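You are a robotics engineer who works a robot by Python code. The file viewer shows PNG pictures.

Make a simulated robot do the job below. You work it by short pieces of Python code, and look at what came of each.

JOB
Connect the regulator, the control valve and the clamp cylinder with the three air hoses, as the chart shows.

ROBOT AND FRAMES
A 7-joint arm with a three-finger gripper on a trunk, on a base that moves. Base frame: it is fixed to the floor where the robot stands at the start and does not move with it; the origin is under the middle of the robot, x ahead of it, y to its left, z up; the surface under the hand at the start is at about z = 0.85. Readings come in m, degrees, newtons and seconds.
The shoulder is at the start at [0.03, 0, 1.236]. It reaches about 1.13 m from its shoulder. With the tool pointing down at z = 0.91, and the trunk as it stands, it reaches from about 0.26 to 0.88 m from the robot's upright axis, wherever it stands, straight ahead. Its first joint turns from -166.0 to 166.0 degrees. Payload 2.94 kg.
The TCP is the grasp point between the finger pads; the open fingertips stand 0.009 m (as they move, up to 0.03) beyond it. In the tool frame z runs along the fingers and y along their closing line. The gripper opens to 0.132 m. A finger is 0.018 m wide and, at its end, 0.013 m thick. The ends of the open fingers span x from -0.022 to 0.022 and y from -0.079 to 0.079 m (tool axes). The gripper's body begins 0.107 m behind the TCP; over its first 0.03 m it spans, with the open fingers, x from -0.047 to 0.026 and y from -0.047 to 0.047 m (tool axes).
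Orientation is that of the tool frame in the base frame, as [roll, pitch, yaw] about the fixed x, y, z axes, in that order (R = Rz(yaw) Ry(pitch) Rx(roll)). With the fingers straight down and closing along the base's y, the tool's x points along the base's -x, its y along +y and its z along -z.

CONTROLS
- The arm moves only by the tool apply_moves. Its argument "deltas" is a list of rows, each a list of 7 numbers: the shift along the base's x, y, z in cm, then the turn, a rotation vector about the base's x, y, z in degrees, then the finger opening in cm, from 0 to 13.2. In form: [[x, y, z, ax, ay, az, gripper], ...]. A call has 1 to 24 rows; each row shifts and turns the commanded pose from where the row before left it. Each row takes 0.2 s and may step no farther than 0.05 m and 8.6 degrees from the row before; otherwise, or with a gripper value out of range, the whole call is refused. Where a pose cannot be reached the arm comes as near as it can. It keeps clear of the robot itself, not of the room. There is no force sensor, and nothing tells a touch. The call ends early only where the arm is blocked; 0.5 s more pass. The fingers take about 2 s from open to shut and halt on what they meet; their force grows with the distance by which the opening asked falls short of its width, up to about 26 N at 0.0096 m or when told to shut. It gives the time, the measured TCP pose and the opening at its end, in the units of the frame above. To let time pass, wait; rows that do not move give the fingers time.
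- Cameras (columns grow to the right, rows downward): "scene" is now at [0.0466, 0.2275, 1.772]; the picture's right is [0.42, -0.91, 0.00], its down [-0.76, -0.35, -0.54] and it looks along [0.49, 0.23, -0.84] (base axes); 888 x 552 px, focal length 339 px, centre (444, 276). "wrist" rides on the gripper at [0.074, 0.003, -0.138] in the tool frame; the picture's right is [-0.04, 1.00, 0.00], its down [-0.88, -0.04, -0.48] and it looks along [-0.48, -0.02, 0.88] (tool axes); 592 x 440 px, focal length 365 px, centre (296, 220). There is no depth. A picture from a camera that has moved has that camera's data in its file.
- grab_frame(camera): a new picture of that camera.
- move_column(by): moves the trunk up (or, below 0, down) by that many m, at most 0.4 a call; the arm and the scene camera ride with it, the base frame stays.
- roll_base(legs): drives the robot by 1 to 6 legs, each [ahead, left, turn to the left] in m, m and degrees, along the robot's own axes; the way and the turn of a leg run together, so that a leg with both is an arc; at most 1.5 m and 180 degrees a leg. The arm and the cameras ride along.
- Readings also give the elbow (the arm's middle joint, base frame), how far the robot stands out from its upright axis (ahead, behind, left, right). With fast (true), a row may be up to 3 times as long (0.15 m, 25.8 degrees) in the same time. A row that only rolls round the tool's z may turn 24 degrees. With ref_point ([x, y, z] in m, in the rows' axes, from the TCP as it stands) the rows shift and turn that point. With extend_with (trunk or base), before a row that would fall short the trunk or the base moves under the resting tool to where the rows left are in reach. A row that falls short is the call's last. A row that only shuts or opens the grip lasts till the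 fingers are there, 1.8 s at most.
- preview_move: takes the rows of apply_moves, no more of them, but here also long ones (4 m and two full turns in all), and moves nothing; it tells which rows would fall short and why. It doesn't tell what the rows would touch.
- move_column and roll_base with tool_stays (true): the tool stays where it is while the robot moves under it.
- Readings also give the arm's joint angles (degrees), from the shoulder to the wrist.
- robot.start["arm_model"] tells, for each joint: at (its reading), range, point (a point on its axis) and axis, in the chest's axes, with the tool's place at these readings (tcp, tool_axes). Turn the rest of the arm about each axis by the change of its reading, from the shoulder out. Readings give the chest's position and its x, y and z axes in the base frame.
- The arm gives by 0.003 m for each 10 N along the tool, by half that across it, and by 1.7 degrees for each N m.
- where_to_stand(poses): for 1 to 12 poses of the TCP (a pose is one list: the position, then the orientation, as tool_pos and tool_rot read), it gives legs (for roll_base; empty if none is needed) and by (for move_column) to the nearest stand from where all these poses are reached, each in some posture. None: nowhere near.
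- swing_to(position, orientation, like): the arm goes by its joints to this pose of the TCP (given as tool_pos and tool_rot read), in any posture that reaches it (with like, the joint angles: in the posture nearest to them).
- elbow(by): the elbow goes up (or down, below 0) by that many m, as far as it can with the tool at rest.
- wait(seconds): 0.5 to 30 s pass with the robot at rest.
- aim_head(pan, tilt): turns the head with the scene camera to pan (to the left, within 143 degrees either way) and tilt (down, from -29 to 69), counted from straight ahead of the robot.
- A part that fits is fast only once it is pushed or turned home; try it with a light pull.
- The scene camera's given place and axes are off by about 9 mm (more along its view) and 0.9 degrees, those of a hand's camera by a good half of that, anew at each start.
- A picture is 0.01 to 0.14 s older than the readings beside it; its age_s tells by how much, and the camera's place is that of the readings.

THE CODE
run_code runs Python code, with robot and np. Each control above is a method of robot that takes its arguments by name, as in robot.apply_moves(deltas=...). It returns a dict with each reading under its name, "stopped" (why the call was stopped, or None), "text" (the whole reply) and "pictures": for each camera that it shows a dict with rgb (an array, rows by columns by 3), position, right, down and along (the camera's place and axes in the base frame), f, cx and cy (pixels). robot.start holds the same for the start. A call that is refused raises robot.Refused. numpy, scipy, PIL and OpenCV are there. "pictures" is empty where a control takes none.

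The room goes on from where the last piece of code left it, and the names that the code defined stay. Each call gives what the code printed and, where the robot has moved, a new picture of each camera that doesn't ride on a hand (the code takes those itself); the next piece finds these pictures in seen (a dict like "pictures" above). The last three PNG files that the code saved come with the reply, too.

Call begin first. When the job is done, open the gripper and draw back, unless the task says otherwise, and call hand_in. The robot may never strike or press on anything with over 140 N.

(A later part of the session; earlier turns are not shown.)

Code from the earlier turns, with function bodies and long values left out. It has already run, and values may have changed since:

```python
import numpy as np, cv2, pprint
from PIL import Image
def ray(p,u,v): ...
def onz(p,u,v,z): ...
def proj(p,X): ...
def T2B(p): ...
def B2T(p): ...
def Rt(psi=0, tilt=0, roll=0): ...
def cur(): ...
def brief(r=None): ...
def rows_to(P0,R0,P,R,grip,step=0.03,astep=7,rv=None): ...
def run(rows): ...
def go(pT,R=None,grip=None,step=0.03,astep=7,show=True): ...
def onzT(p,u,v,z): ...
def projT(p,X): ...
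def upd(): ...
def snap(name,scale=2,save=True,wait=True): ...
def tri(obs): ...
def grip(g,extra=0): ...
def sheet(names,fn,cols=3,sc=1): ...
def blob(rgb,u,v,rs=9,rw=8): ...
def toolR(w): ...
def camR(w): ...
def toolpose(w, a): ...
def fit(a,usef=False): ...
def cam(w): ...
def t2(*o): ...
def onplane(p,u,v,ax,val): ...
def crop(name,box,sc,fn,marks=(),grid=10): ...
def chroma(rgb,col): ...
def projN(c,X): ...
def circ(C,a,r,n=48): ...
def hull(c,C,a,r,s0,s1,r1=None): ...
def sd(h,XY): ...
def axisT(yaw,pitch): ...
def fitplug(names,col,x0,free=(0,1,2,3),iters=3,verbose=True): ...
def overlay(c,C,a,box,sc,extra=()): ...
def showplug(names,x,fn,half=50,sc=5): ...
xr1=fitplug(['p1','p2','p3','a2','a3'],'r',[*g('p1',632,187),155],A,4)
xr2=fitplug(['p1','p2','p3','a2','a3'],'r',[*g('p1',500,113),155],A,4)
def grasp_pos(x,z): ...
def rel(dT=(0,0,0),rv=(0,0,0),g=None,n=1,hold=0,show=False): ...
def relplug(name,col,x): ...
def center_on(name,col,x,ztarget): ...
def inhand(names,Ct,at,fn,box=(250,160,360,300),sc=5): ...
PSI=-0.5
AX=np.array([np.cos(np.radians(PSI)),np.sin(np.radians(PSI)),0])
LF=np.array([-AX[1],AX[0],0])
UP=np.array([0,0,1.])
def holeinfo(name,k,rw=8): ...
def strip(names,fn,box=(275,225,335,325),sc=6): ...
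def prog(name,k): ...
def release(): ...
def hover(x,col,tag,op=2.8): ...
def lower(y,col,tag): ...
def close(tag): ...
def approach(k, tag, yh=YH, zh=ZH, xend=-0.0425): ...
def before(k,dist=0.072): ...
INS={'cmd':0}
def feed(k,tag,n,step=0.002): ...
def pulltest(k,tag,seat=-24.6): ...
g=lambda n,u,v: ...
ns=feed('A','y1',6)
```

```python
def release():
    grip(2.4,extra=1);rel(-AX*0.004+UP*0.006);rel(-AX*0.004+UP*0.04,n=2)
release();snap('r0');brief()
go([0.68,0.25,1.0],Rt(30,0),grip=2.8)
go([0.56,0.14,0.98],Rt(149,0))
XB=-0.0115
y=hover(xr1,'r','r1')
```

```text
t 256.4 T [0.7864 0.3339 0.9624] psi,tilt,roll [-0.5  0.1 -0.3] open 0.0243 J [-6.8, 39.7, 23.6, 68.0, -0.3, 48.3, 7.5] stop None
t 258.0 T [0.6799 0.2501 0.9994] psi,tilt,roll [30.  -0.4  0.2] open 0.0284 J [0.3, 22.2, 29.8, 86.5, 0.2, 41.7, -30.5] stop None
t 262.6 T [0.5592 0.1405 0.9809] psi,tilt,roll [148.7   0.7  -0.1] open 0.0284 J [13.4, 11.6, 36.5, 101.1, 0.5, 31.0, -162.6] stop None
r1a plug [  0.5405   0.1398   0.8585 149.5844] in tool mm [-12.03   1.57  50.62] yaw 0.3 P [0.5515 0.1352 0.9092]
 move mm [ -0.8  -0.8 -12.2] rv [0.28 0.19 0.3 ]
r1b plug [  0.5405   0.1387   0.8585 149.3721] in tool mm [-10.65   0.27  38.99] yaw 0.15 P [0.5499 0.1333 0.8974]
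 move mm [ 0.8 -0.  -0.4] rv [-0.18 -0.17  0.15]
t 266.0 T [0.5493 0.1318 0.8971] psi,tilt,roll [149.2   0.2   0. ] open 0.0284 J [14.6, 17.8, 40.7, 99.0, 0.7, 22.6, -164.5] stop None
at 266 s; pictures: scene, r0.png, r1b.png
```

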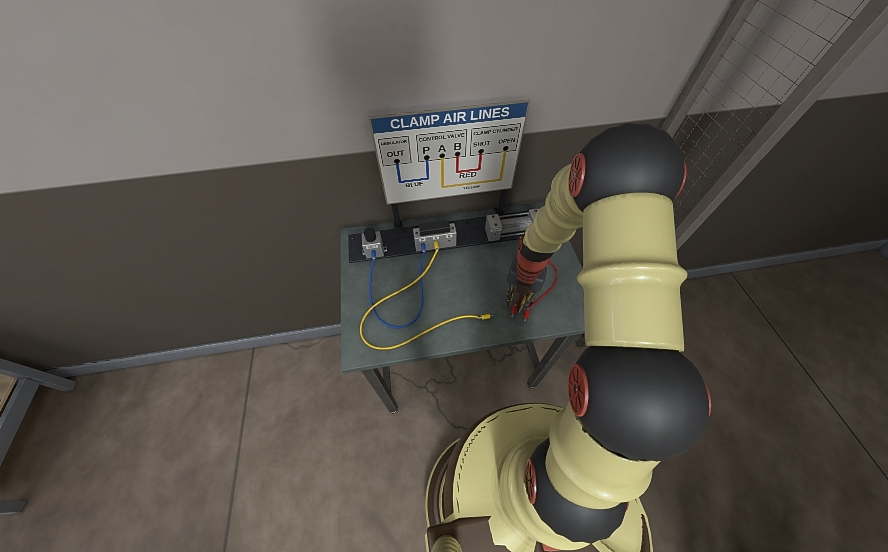

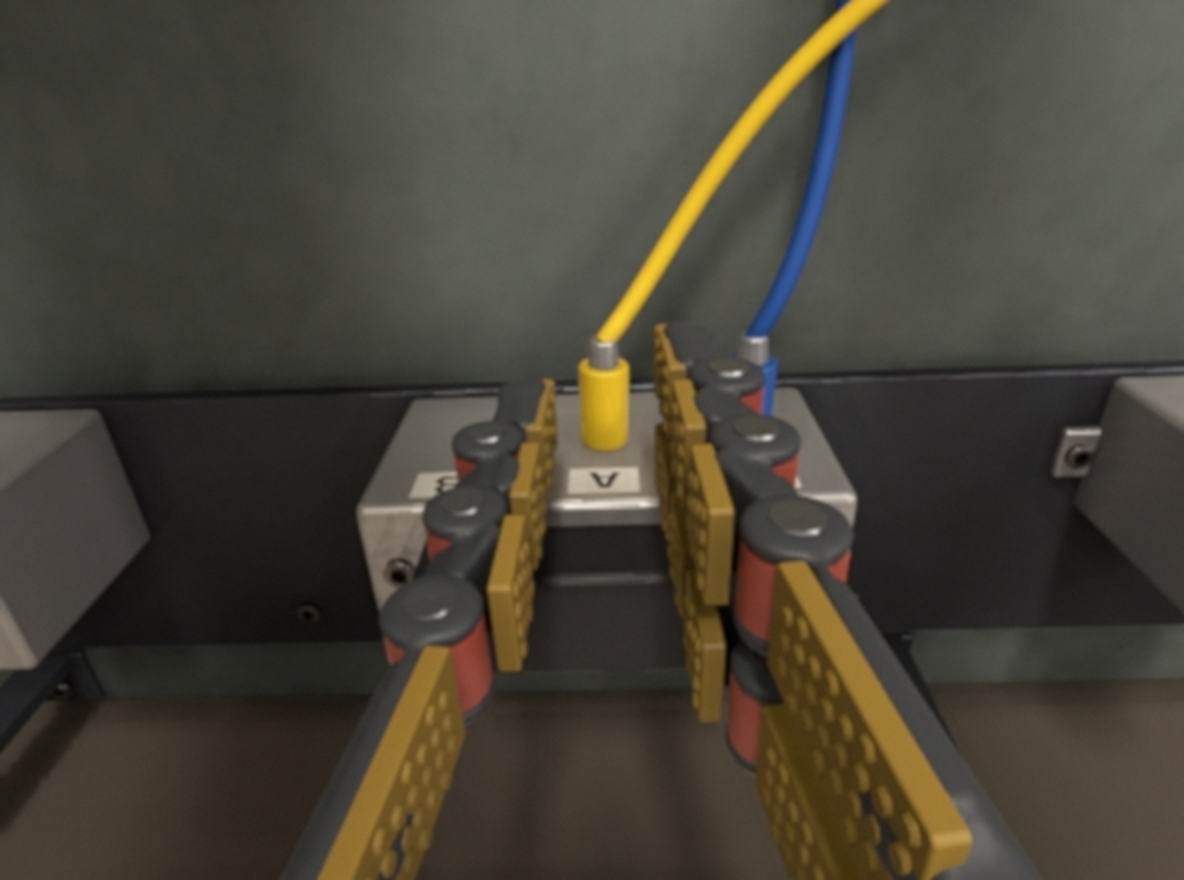

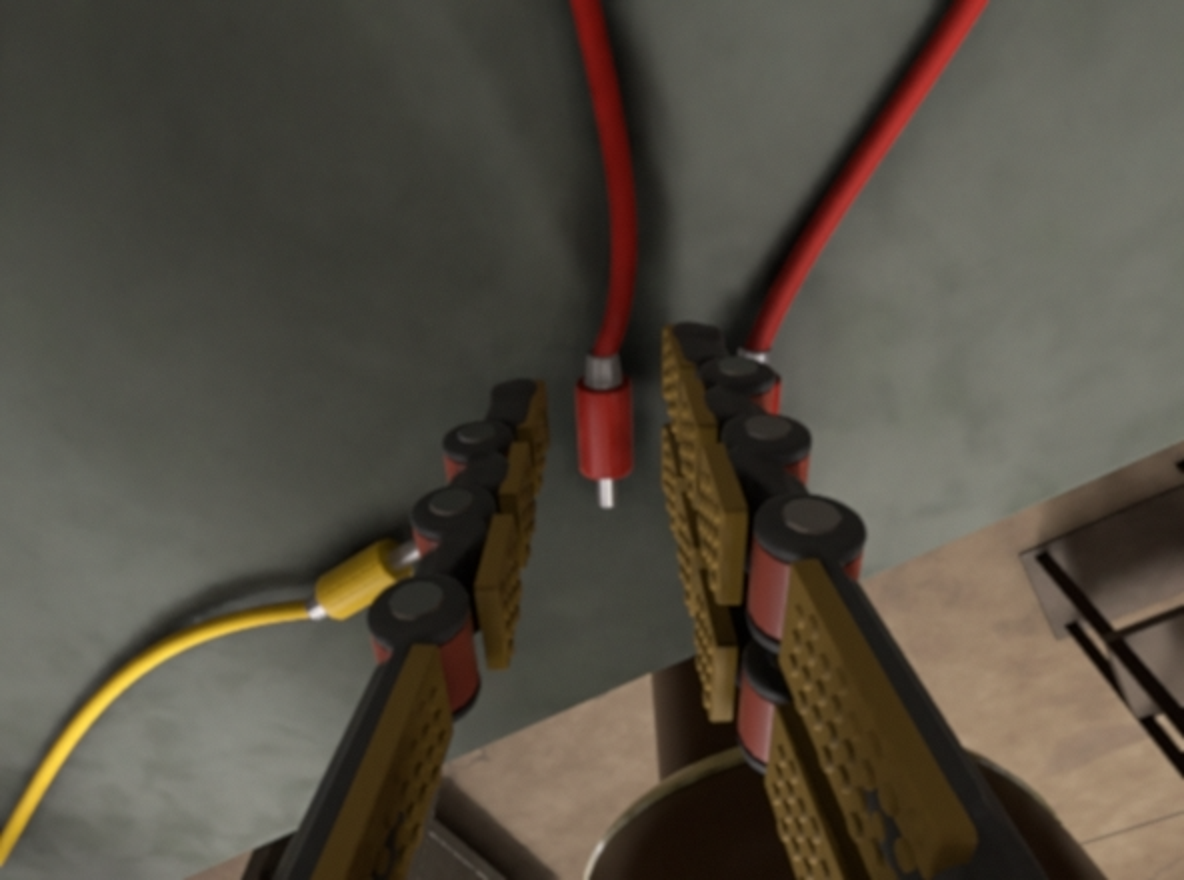

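```python
y=lower(y,'r','r1')
close('r1')
```

```text
r1b plug [  0.5405   0.1387   0.8585 149.3721] in tool mm [-10.65   0.27  38.99] yaw 0.15 P [0.5499 0.1333 0.8974]
 move mm [  0.8  -0.  -12.4] rv [-0.18 -0.17  0.15]
r1c plug [  0.54     0.14     0.8585 149.3446] in tool mm [-11.02   0.53  26.57] yaw -0.42 P [0.5499 0.1347 0.885 ]
 move mm [ 0.3 -0.1 -6.8] rv [-0.31 -0.27 -0.42]
r1d plug [  0.5404   0.14     0.8585 149.3006] in tool mm [-11.9    0.03  21.14] yaw 0.09 P [0.5508 0.1339 0.8796]
t 268.5 T [0.5504 0.133  0.879 ] psi,tilt,roll [149.2   0.4   0.1] open 0.0284 J [14.5, 19.9, 41.4, 97.6, 0.2, 21.2, -163.9] stop None
t 270.7 T [0.5511 0.1321 0.8788] psi,tilt,roll [149.2   0.3   0.1] open 0.0143 J [14.5, 19.9, 41.6, 97.7, 0.1, 20.9, -163.7] stop None
t 272.8 T [0.5518 0.1315 0.8965] psi,tilt,roll [149.2   0.3   0.1] open 0.0143 J [14.5, 18.0, 40.8, 98.7, 0.1, 22.5, -163.7] stop None
at 273 s; pictures: scene, o.png
```

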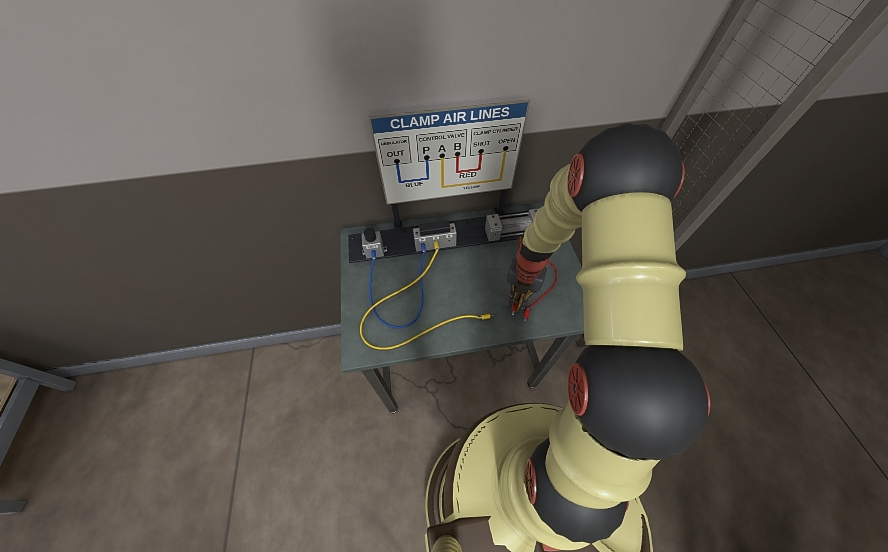

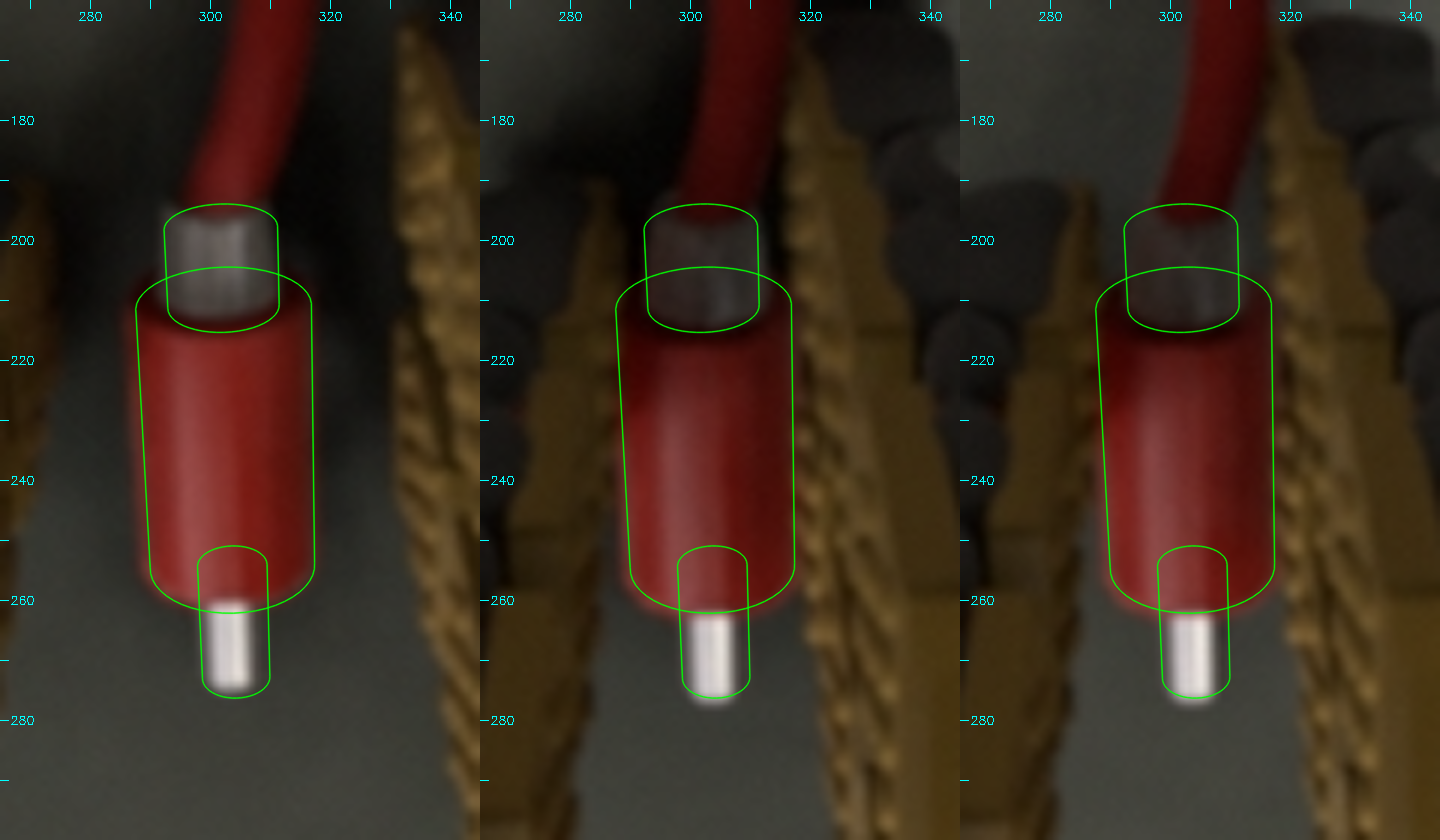

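```python
def scene(fn,box=(330,190,630,390),sc=4):
    p=robot.grab_frame(camera='scene')['pictures']['scene']
    im=Image.fromarray(p['rgb']).crop(box).resize(((box[2]-box[0])*sc,(box[3]-box[1])*sc),Image.BICUBIC)
    if fn: im.save(fn)
    return p
go([0.56,0.16,0.925],Rt(130,0),step=0.012,astep=4)
go([0.62,0.22,0.925],Rt(85,0),step=0.012,astep=4);scene('s1.png');snap('w1')
```

```text
t 274.1 T [0.5579 0.1604 0.9255] psi,tilt,roll [130.3  -0.1  -0.2] open 0.0143 J [10.9, 14.9, 39.5, 100.4, 0.1, 24.9, -141.3] stop None
t 277.5 T [0.6208 0.2197 0.9245] psi,tilt,roll [84.9 -0.2  0.1] open 0.0143 J [3.5, 20.8, 36.7, 92.7, -0.2, 29.6, -88.1] stop None
at 278 s; pictures: scene, s1.png, w1.png
```

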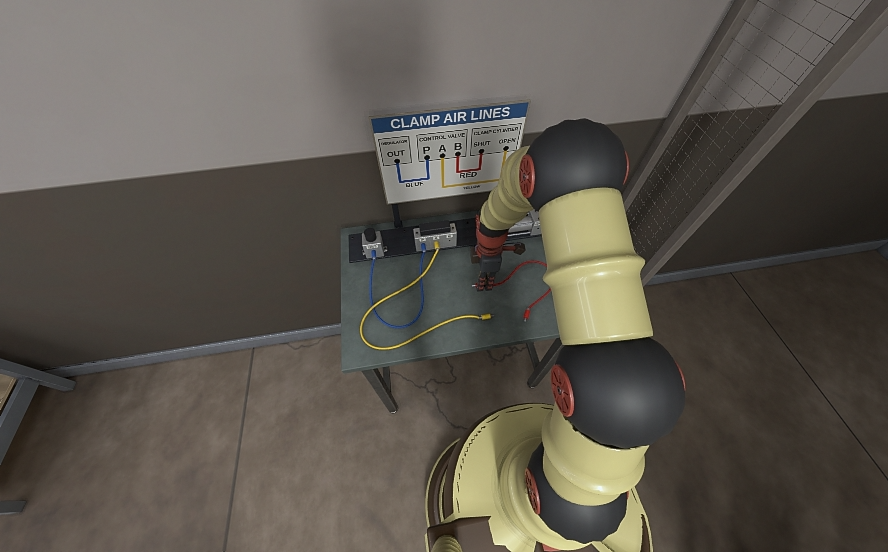

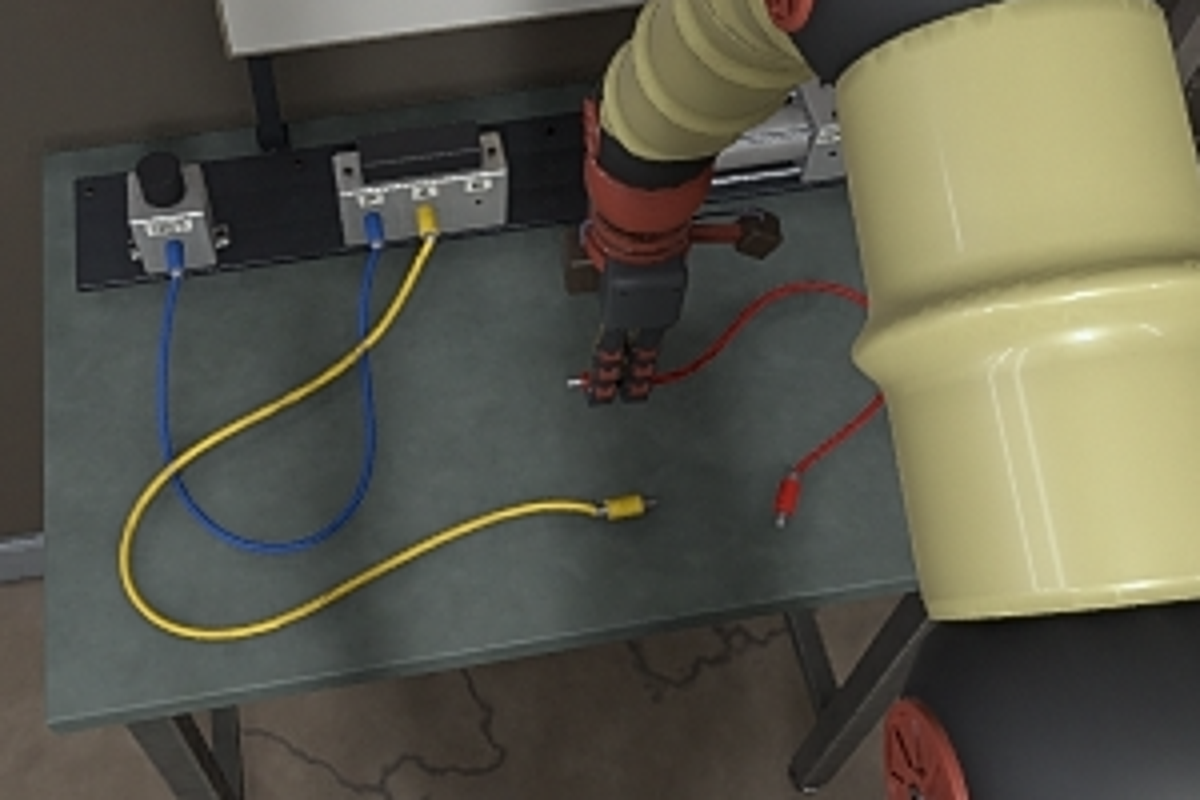

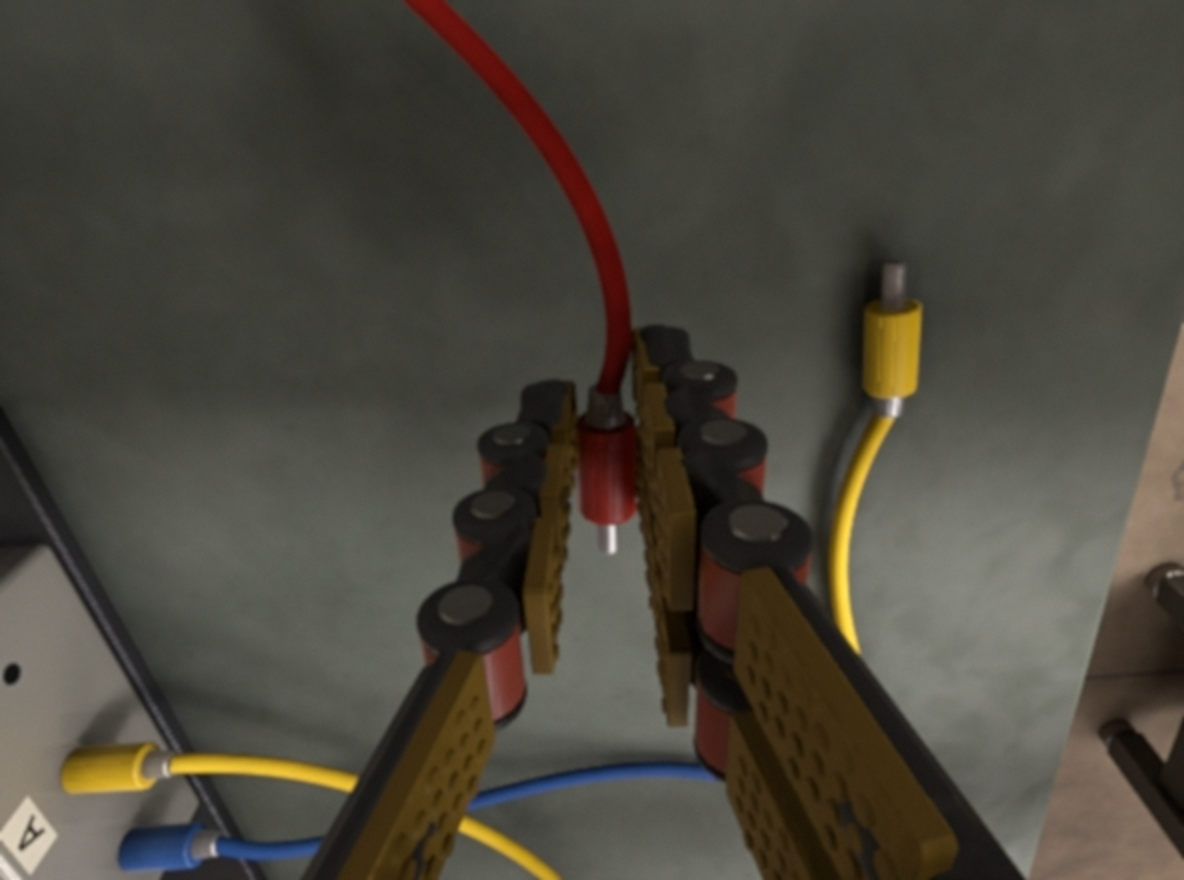

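```python
go([0.72,0.24,0.925],Rt(40,0),step=0.012,astep=4);scene('s1.png')
go([0.745,0.19,0.922],Rt(8,0),step=0.012,astep=4)
go(before('SHUT'),Rt(PSI,0),step=0.012,astep=4);scene('s2.png');snap('w1')
```

```text
t 280.9 T [0.722  0.2405 0.9243] psi,tilt,roll [39.8  0.3 -0.2] open 0.0143 J [1.1, 32.2, 30.8, 78.2, 0.0, 38.1, -40.9] stop None
t 283.6 T [0.7449 0.1905 0.9248] psi,tilt,roll [ 8.2 -0.2 -0.1] open 0.0143 J [5.3, 36.1, 28.8, 73.6, -0.1, 41.4, -13.4] stop None
t 285.9 T [0.7413 0.1297 0.9119] psi,tilt,roll [-0.5  0.2 -0.1] open 0.0143 J [10.7, 37.2, 28.9, 72.7, 0.0, 40.5, -10.2] stop None
at 286 s; pictures: scene, s1.png, s2.png, w1.png
```

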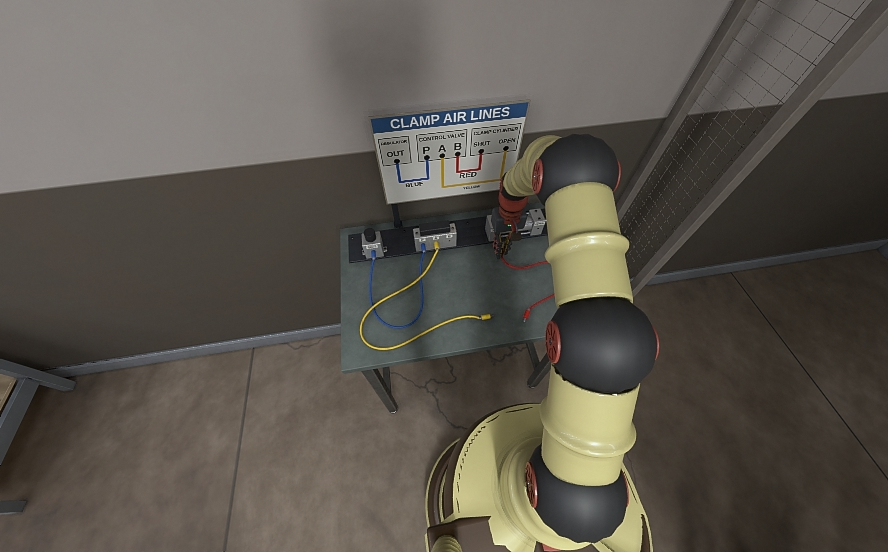

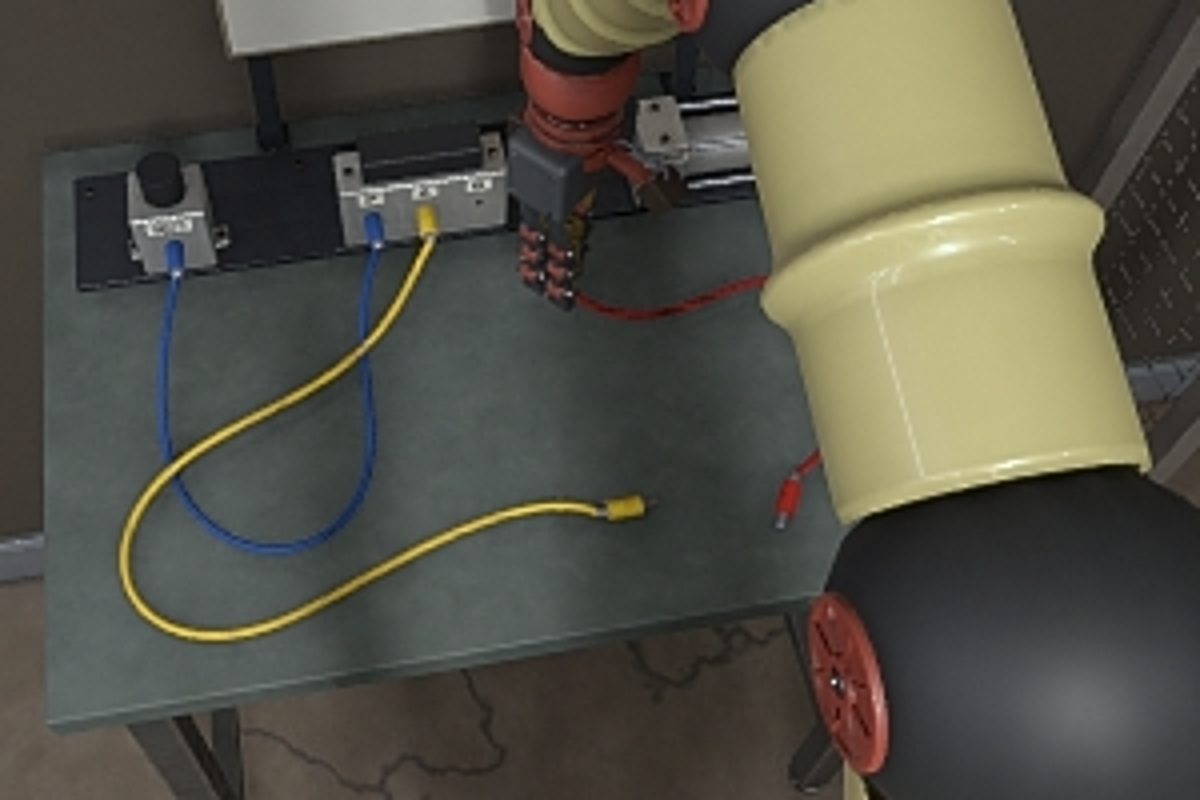

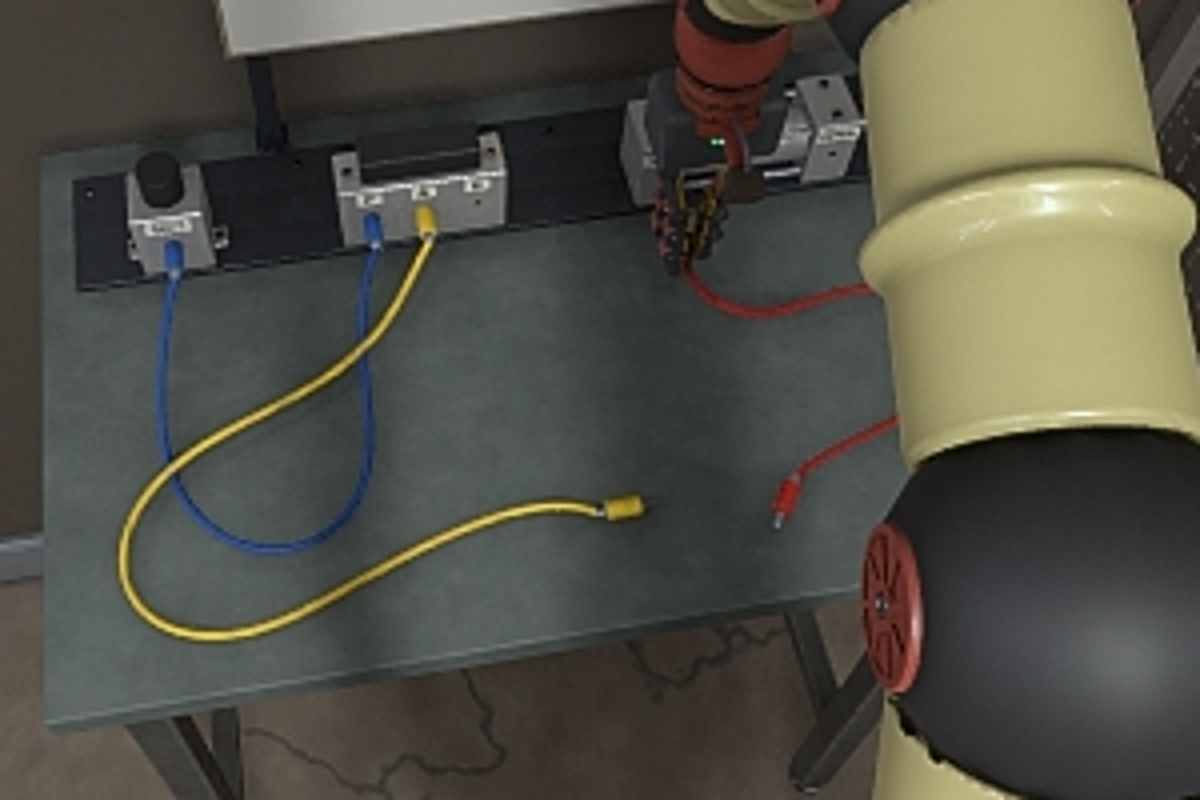

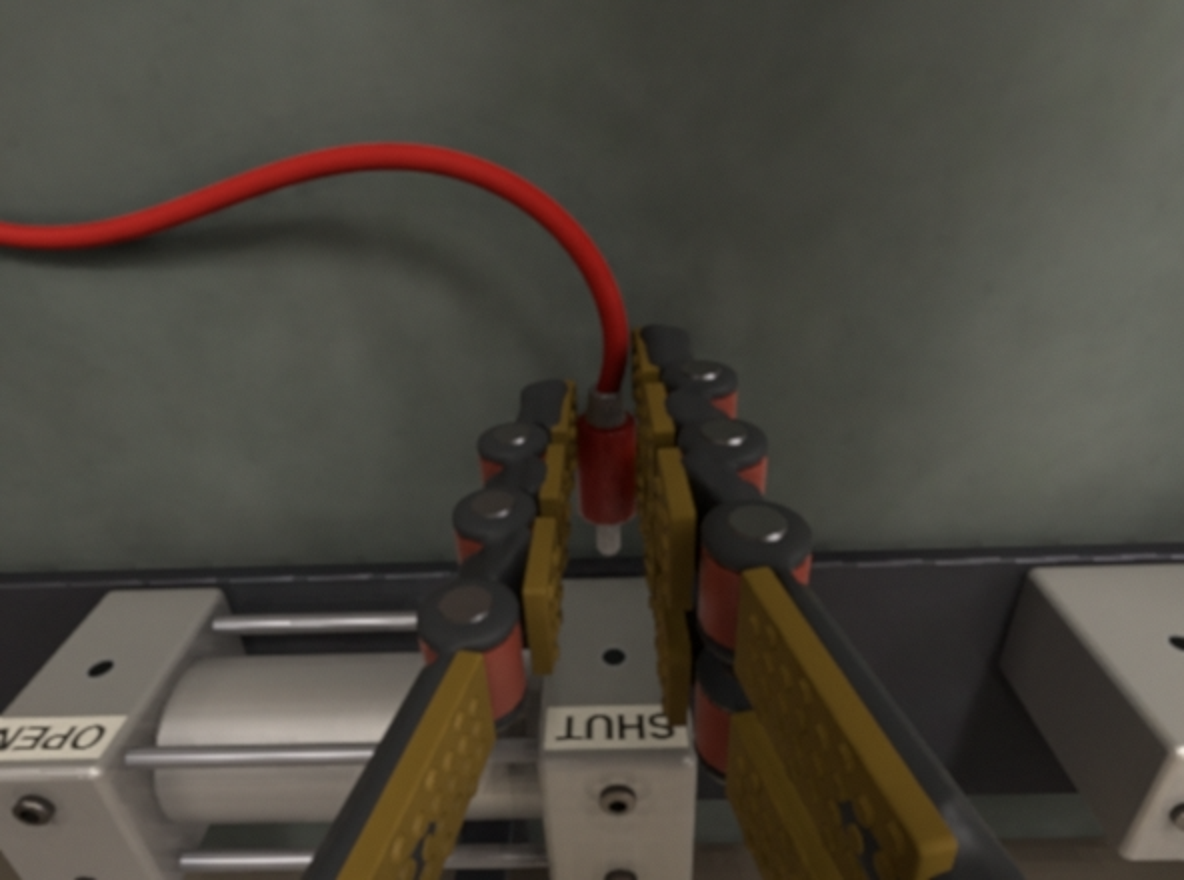

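```python
Xi=approach('SHUT','r1',yh=0.0005,zh=0.0209)
inhand(['r1m2','r1m3','r1m4'],[-0.0124,0.0005,0.0217],[-1,0,0],'o.png',box=(270,185,340,320),sc=7)
```

```text
r1m0 px [307.06 328.51] pose [-73.07   0.91  18.09] img [-73.47   0.89  17.68] P [0.7406 0.1289 0.913 ] tilt 0.28
r1m1 px [305.12 306.85] pose [-59.76  -0.1   21.66] img [-60.32   0.18  21.16] P [0.7541 0.1298 0.9171] tilt -0.22
r1m2 px [305.1  293.87] pose [-51.74   1.01  22.1 ] img [-51.73   0.41  22.11] P [0.7621 0.1286 0.9176] tilt -0.24
r1m3 px [304.32 287.51] pose [-45.93   0.44  20.68] img [-46.02   0.12  20.61] P [0.768  0.1291 0.9162] tilt -0.28
r1m4 px [304.73 282.03] pose [-42.32   0.91  21.5 ] img [-42.73   0.44  21.18] P [0.7715 0.1286 0.9169] tilt -0.19
at 292 s; pictures: scene, o.png
```

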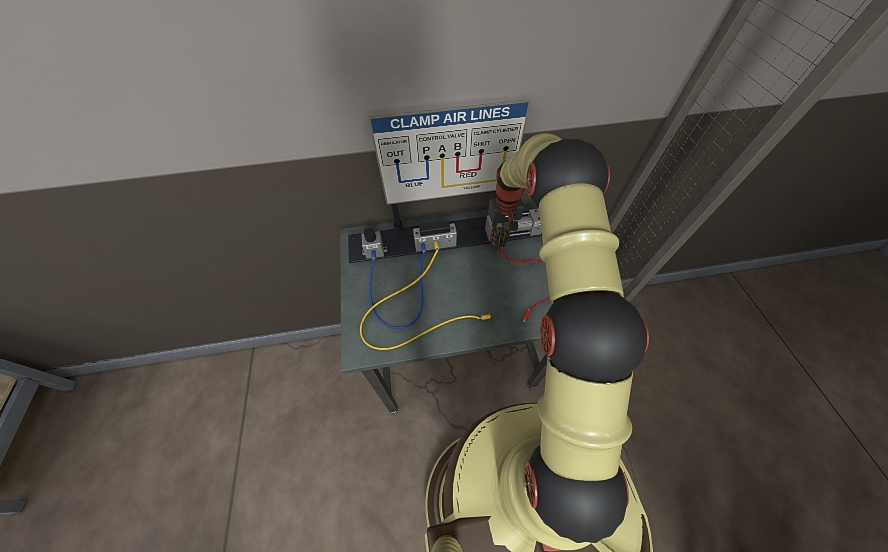

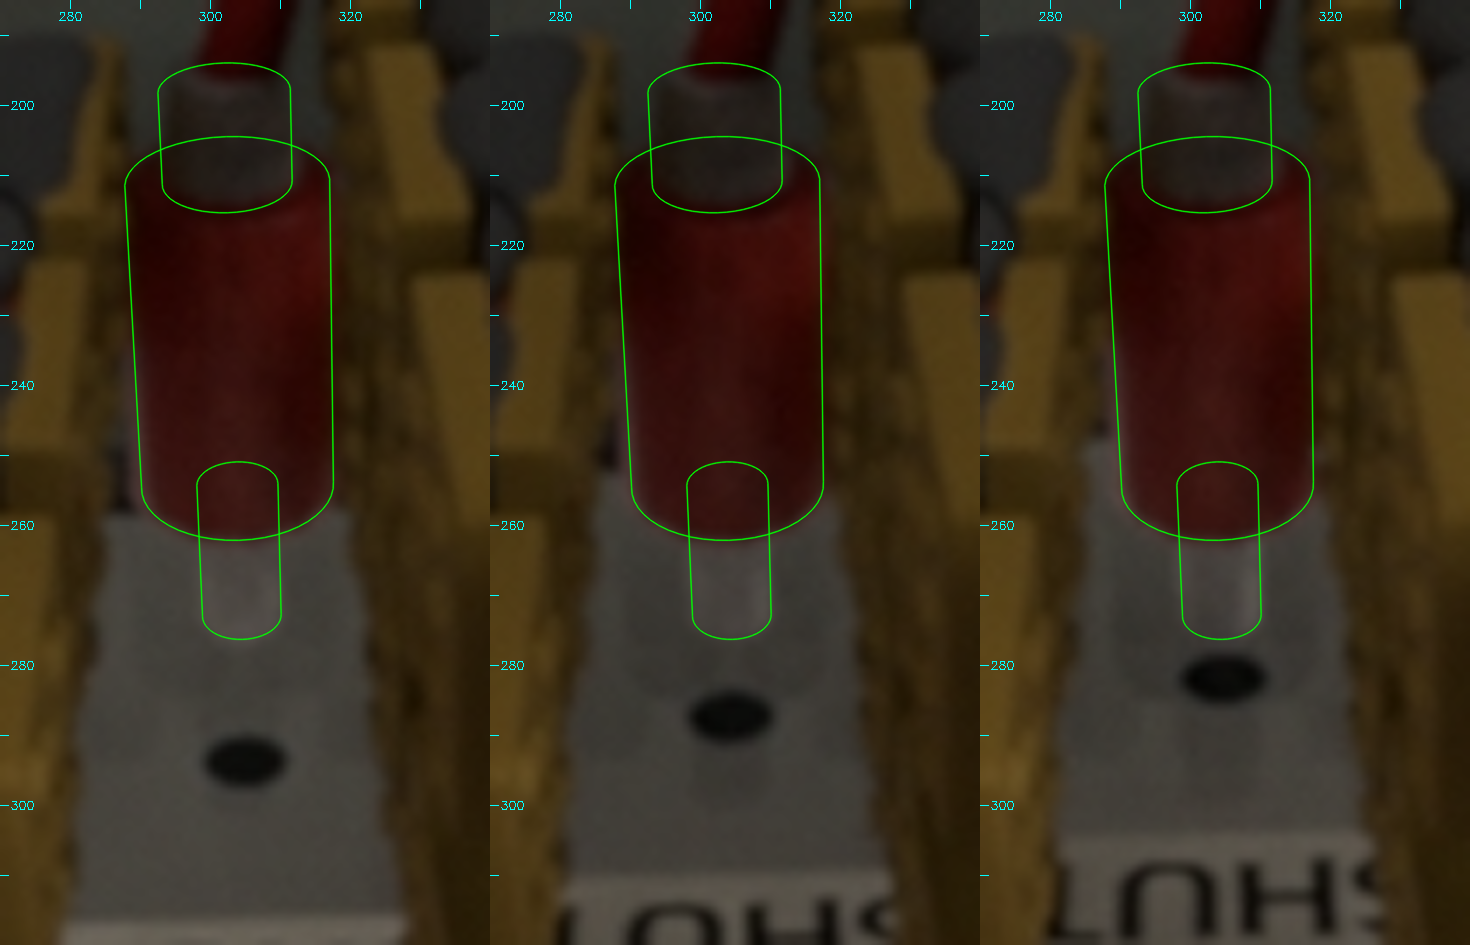

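```python
def strip(names,fn,box=(275,185,335,325),sc=6):
    a=np.hstack([crop(n,box,sc,None) for n in names]).astype(float)
    gn=np.clip(85/np.median(a),1,2.2)
    Image.fromarray(np.clip(a*gn,0,255).astype(np.uint8)).save(fn)
INS['cmd']=-42.6
ns=feed('SHUT','r1',5);strip(ns,'o.png')
```

```text
cmd -40.6 r1i-40.6 port in tool [-40.84   0.52  22.71] tilt -0.19 open 0.0143
cmd -38.6 r1i-38.6 port in tool [-38.8    1.13  20.78] tilt -0.19 open 0.0143
cmd -36.6 r1i-36.6 port in tool [-37.29   1.58  21.47] tilt -0.21 open 0.0143
cmd -34.6 r1i-34.6 port in tool [-35.71   0.28  20.82] tilt -0.21 open 0.0143
cmd -32.6 r1i-32.6 port in tool [-34.43   0.69  20.64] tilt -0.38 open 0.0149
at 298 s; pictures: scene, o.png
```

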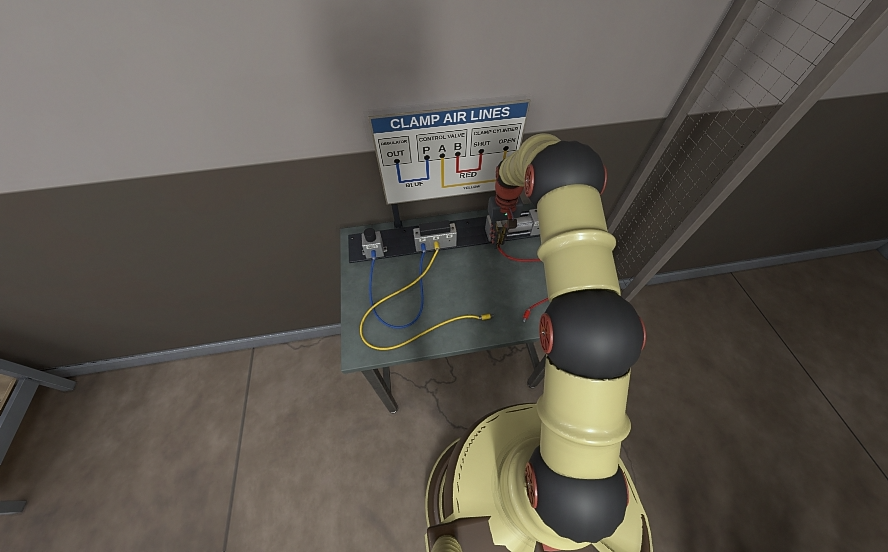

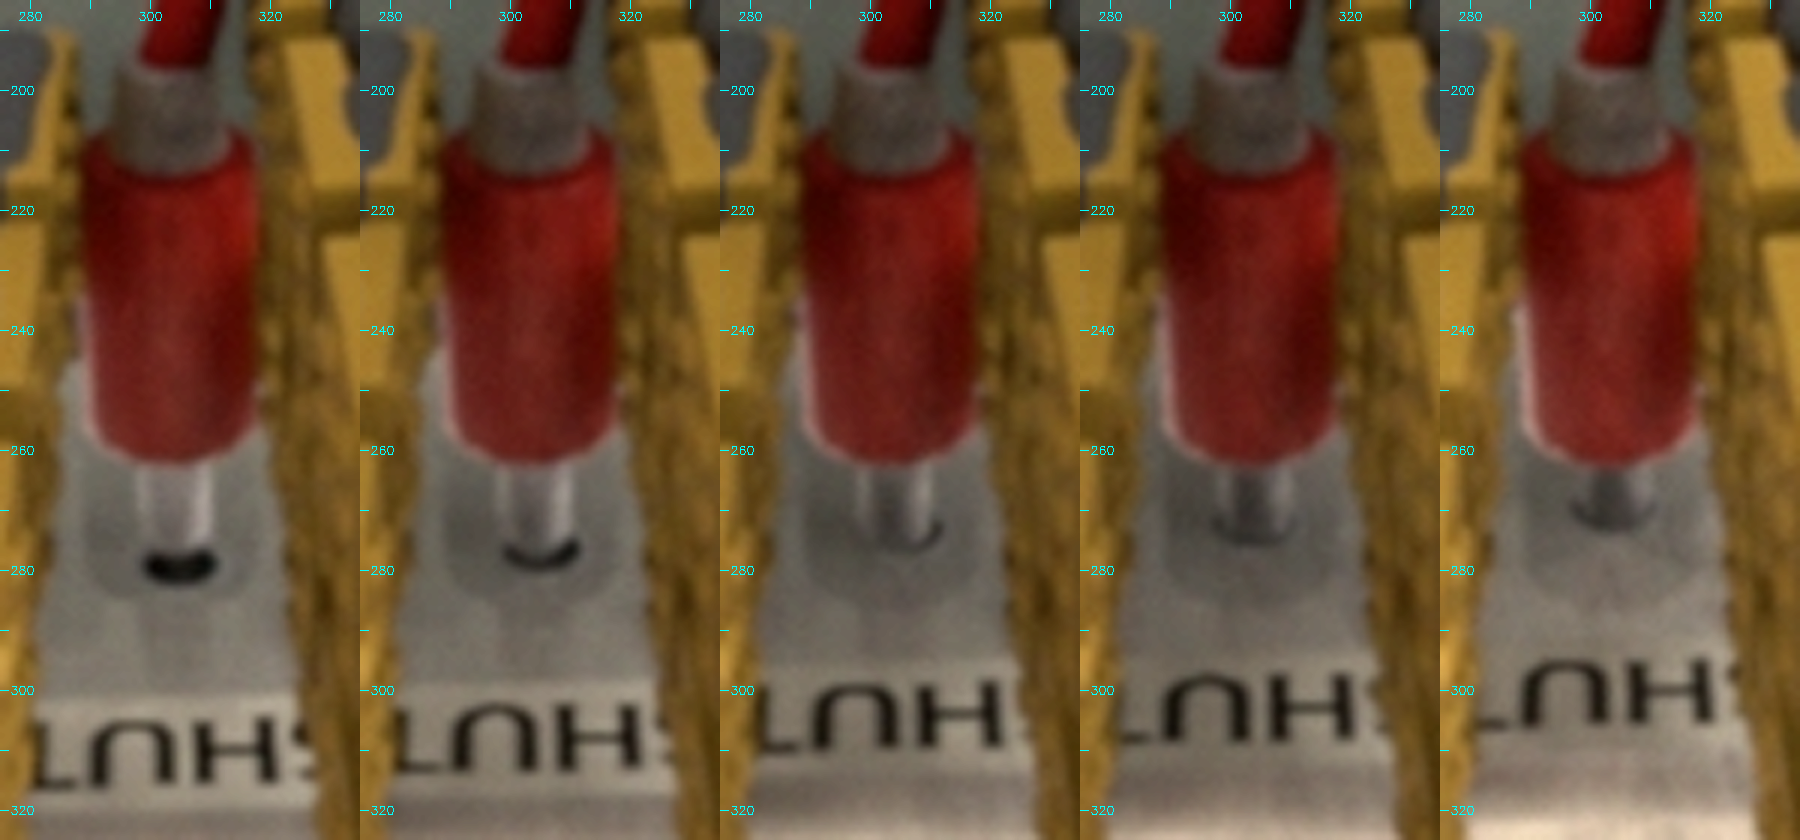

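```python
rel(-UP*0.0004+LF*0.0005)
ns=feed('SHUT','r1',7);strip(ns[2:],'o.png')
```

```text
cmd -30.6 r1i-30.6 port in tool [-31.43   0.39  21.14] tilt -0.29 open 0.0149
cmd -28.6 r1i-28.6 port in tool [-29.73   0.75  20.7 ] tilt -0.45 open 0.0149
cmd -26.6 r1i-26.6 port in tool [-29.86   1.11  20.89] tilt -0.58 open 0.0149
cmd -24.6 r1i-24.6 port in tool [-28.72  -0.06  20.18] tilt -0.75 open 0.0149
cmd -22.6 r1i-22.6 port in tool [-28.05   0.34  19.93] tilt -0.98 open 0.0149
cmd -20.6 r1i-20.6 port in tool [-23.95   0.29  20.65] tilt -0.76 open 0.0149
cmd -18.6 r1i-18.6 port in tool [-24.06  -0.11  19.7 ] tilt -0.99 open 0.0149
at 305 s; pictures: scene, o.png
```

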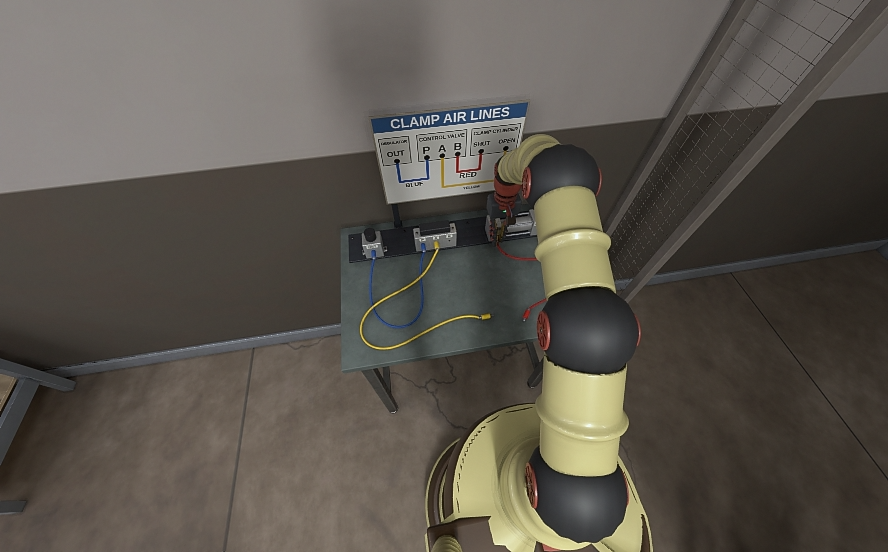

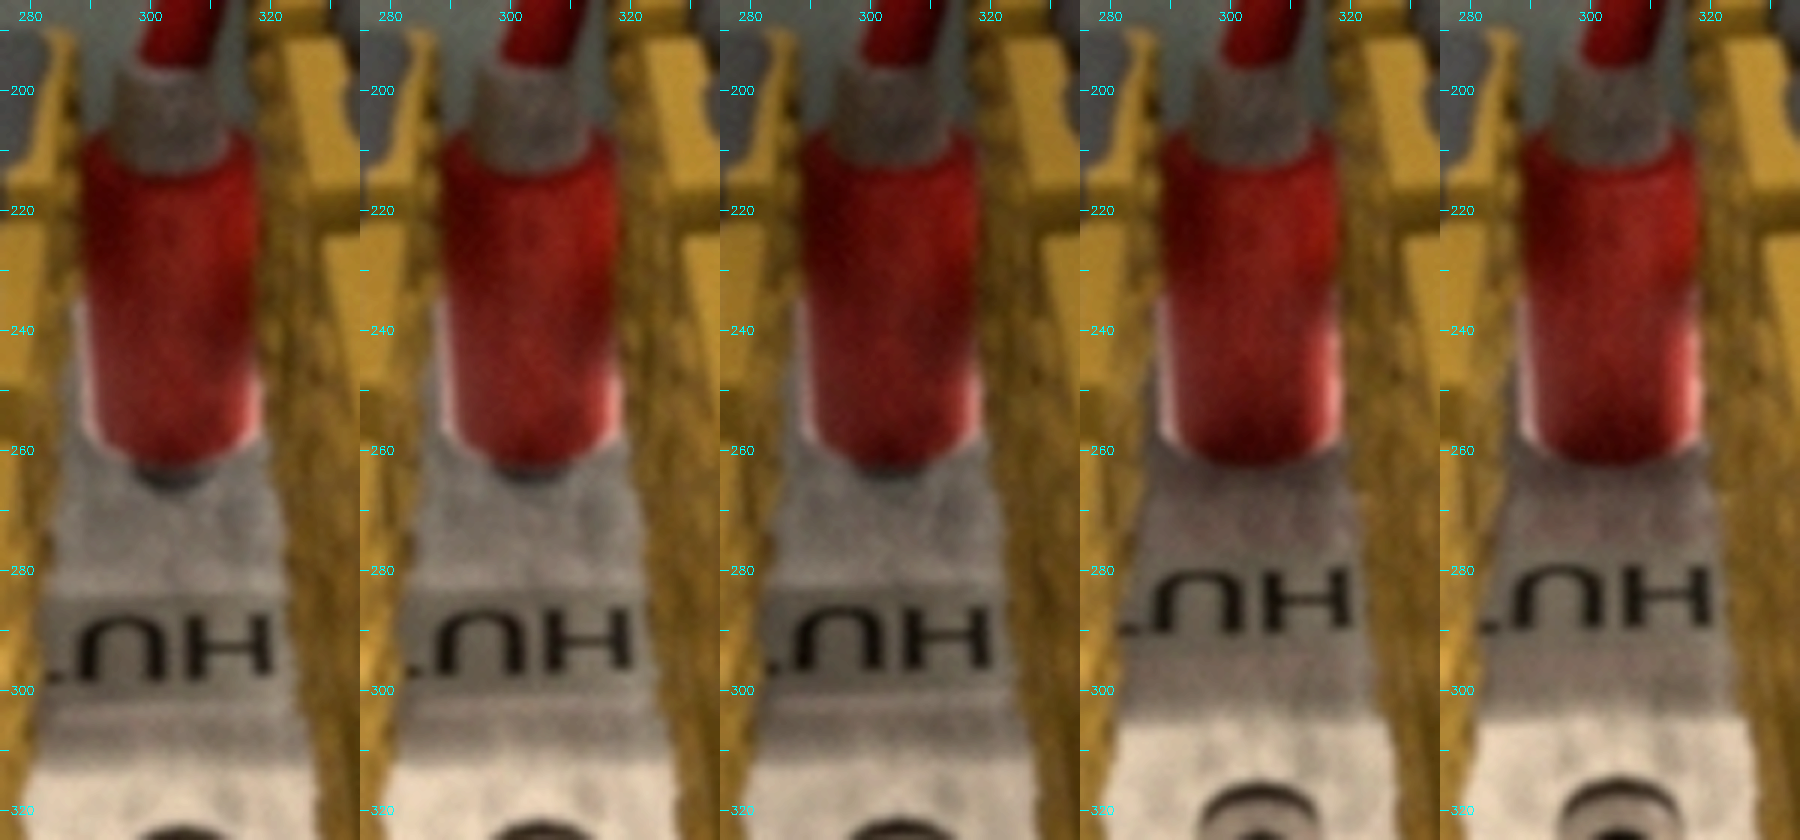

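```python
ns=feed('SHUT','r1',1,step=0.0015)
pulltest('SHUT','r1',seat=-24.2)
strip(['r1i-18.6']+['r1q%d'%i for i in range(4)],'o.png')
```

```text
cmd -17.1 r1i-17.1 port in tool [-23.8   -0.4   19.03] tilt -1.3 open 0.0149
r1q1 port in tool [-23.27  -0.16  18.84] tilt -0.53 open 0.0149
r1q2 port in tool [-24.    -0.2   20.39] tilt 0.07 open 0.0149
r1q3 port in tool [-24.15  -0.16  20.3 ] tilt -0.24 open 0.0149
at 310 s; pictures: scene, o.png
```

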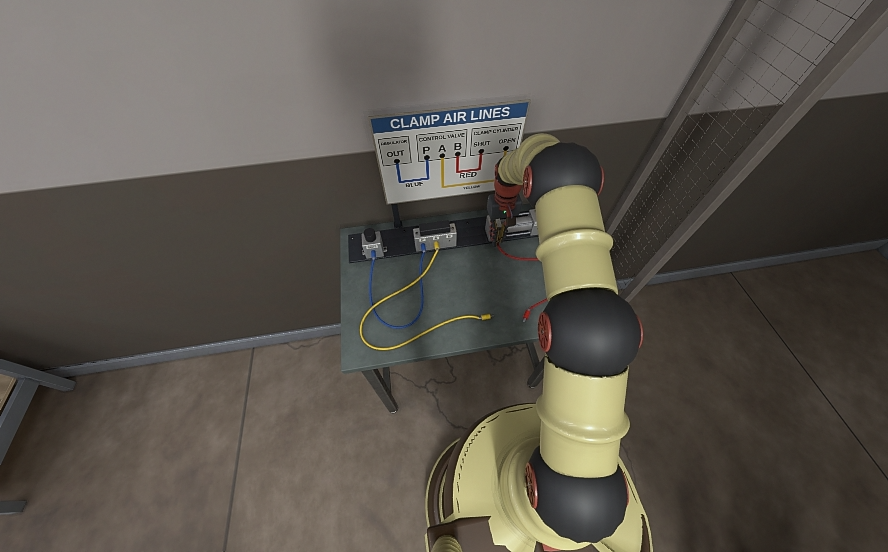

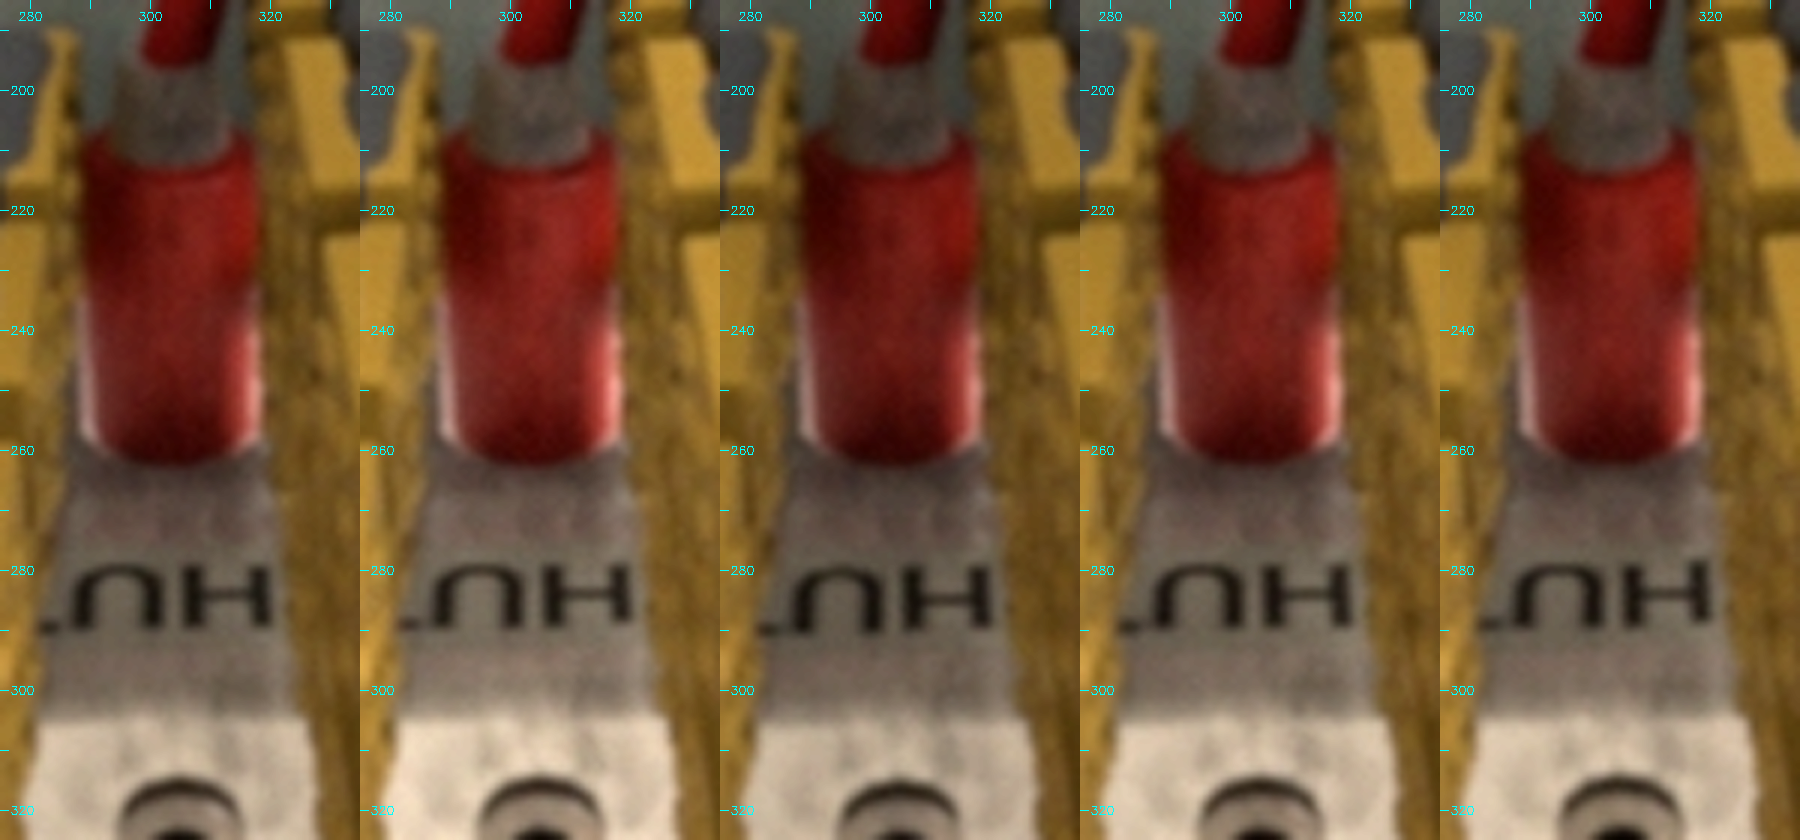

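```python
release();snap('r0',save=False);brief()
go([0.59,0.10,1.08],Rt(0,-15),grip=13.2);snap('r1')
go([0.57,0.11,0.95],Rt(0,0));snap('u1',save=False)
go([0.53,0.10,0.95],Rt(60,0));snap('u2',save=False)
xr2=fitplug(['u1','u2','r1'],'r',xr2[:5],(0,1,2,3,4),4)
showplug(['u1','u2','r1'],xr2,'o.png')
```

```text
t 313.3 T [0.7827 0.1281 0.9611] psi,tilt,roll [-0.4 -0.3  0. ] open 0.0246 J [10.0, 39.9, 24.1, 66.6, 0.0, 49.4, -9.6] stop None
t 315.4 T [0.5881 0.1002 1.0828] psi,tilt,roll [ -0.1 -14.2   0.1] open 0.131 J [15.0, 17.0, 26.4, 88.1, -4.0, 62.3, -12.5] stop None
t 317.3 T [0.5709 0.1096 0.9509] psi,tilt,roll [0.1 0.1 0. ] open 0.131 J [16.4, 14.9, 38.0, 97.3, 0.2, 29.6, -16.6] stop None
t 319.9 T [0.5298 0.1021 0.9497] psi,tilt,roll [60.2 -0.2  0.1] open 0.131 J [18.6, 10.8, 39.7, 102.5, -0.3, 26.9, -78.5] stop None
r [  0.5197   0.1057   0.859  142.699    0.0683   0.0071   0.0252] rms 0.053
at 320 s; pictures: scene, r1.png, o.png
```

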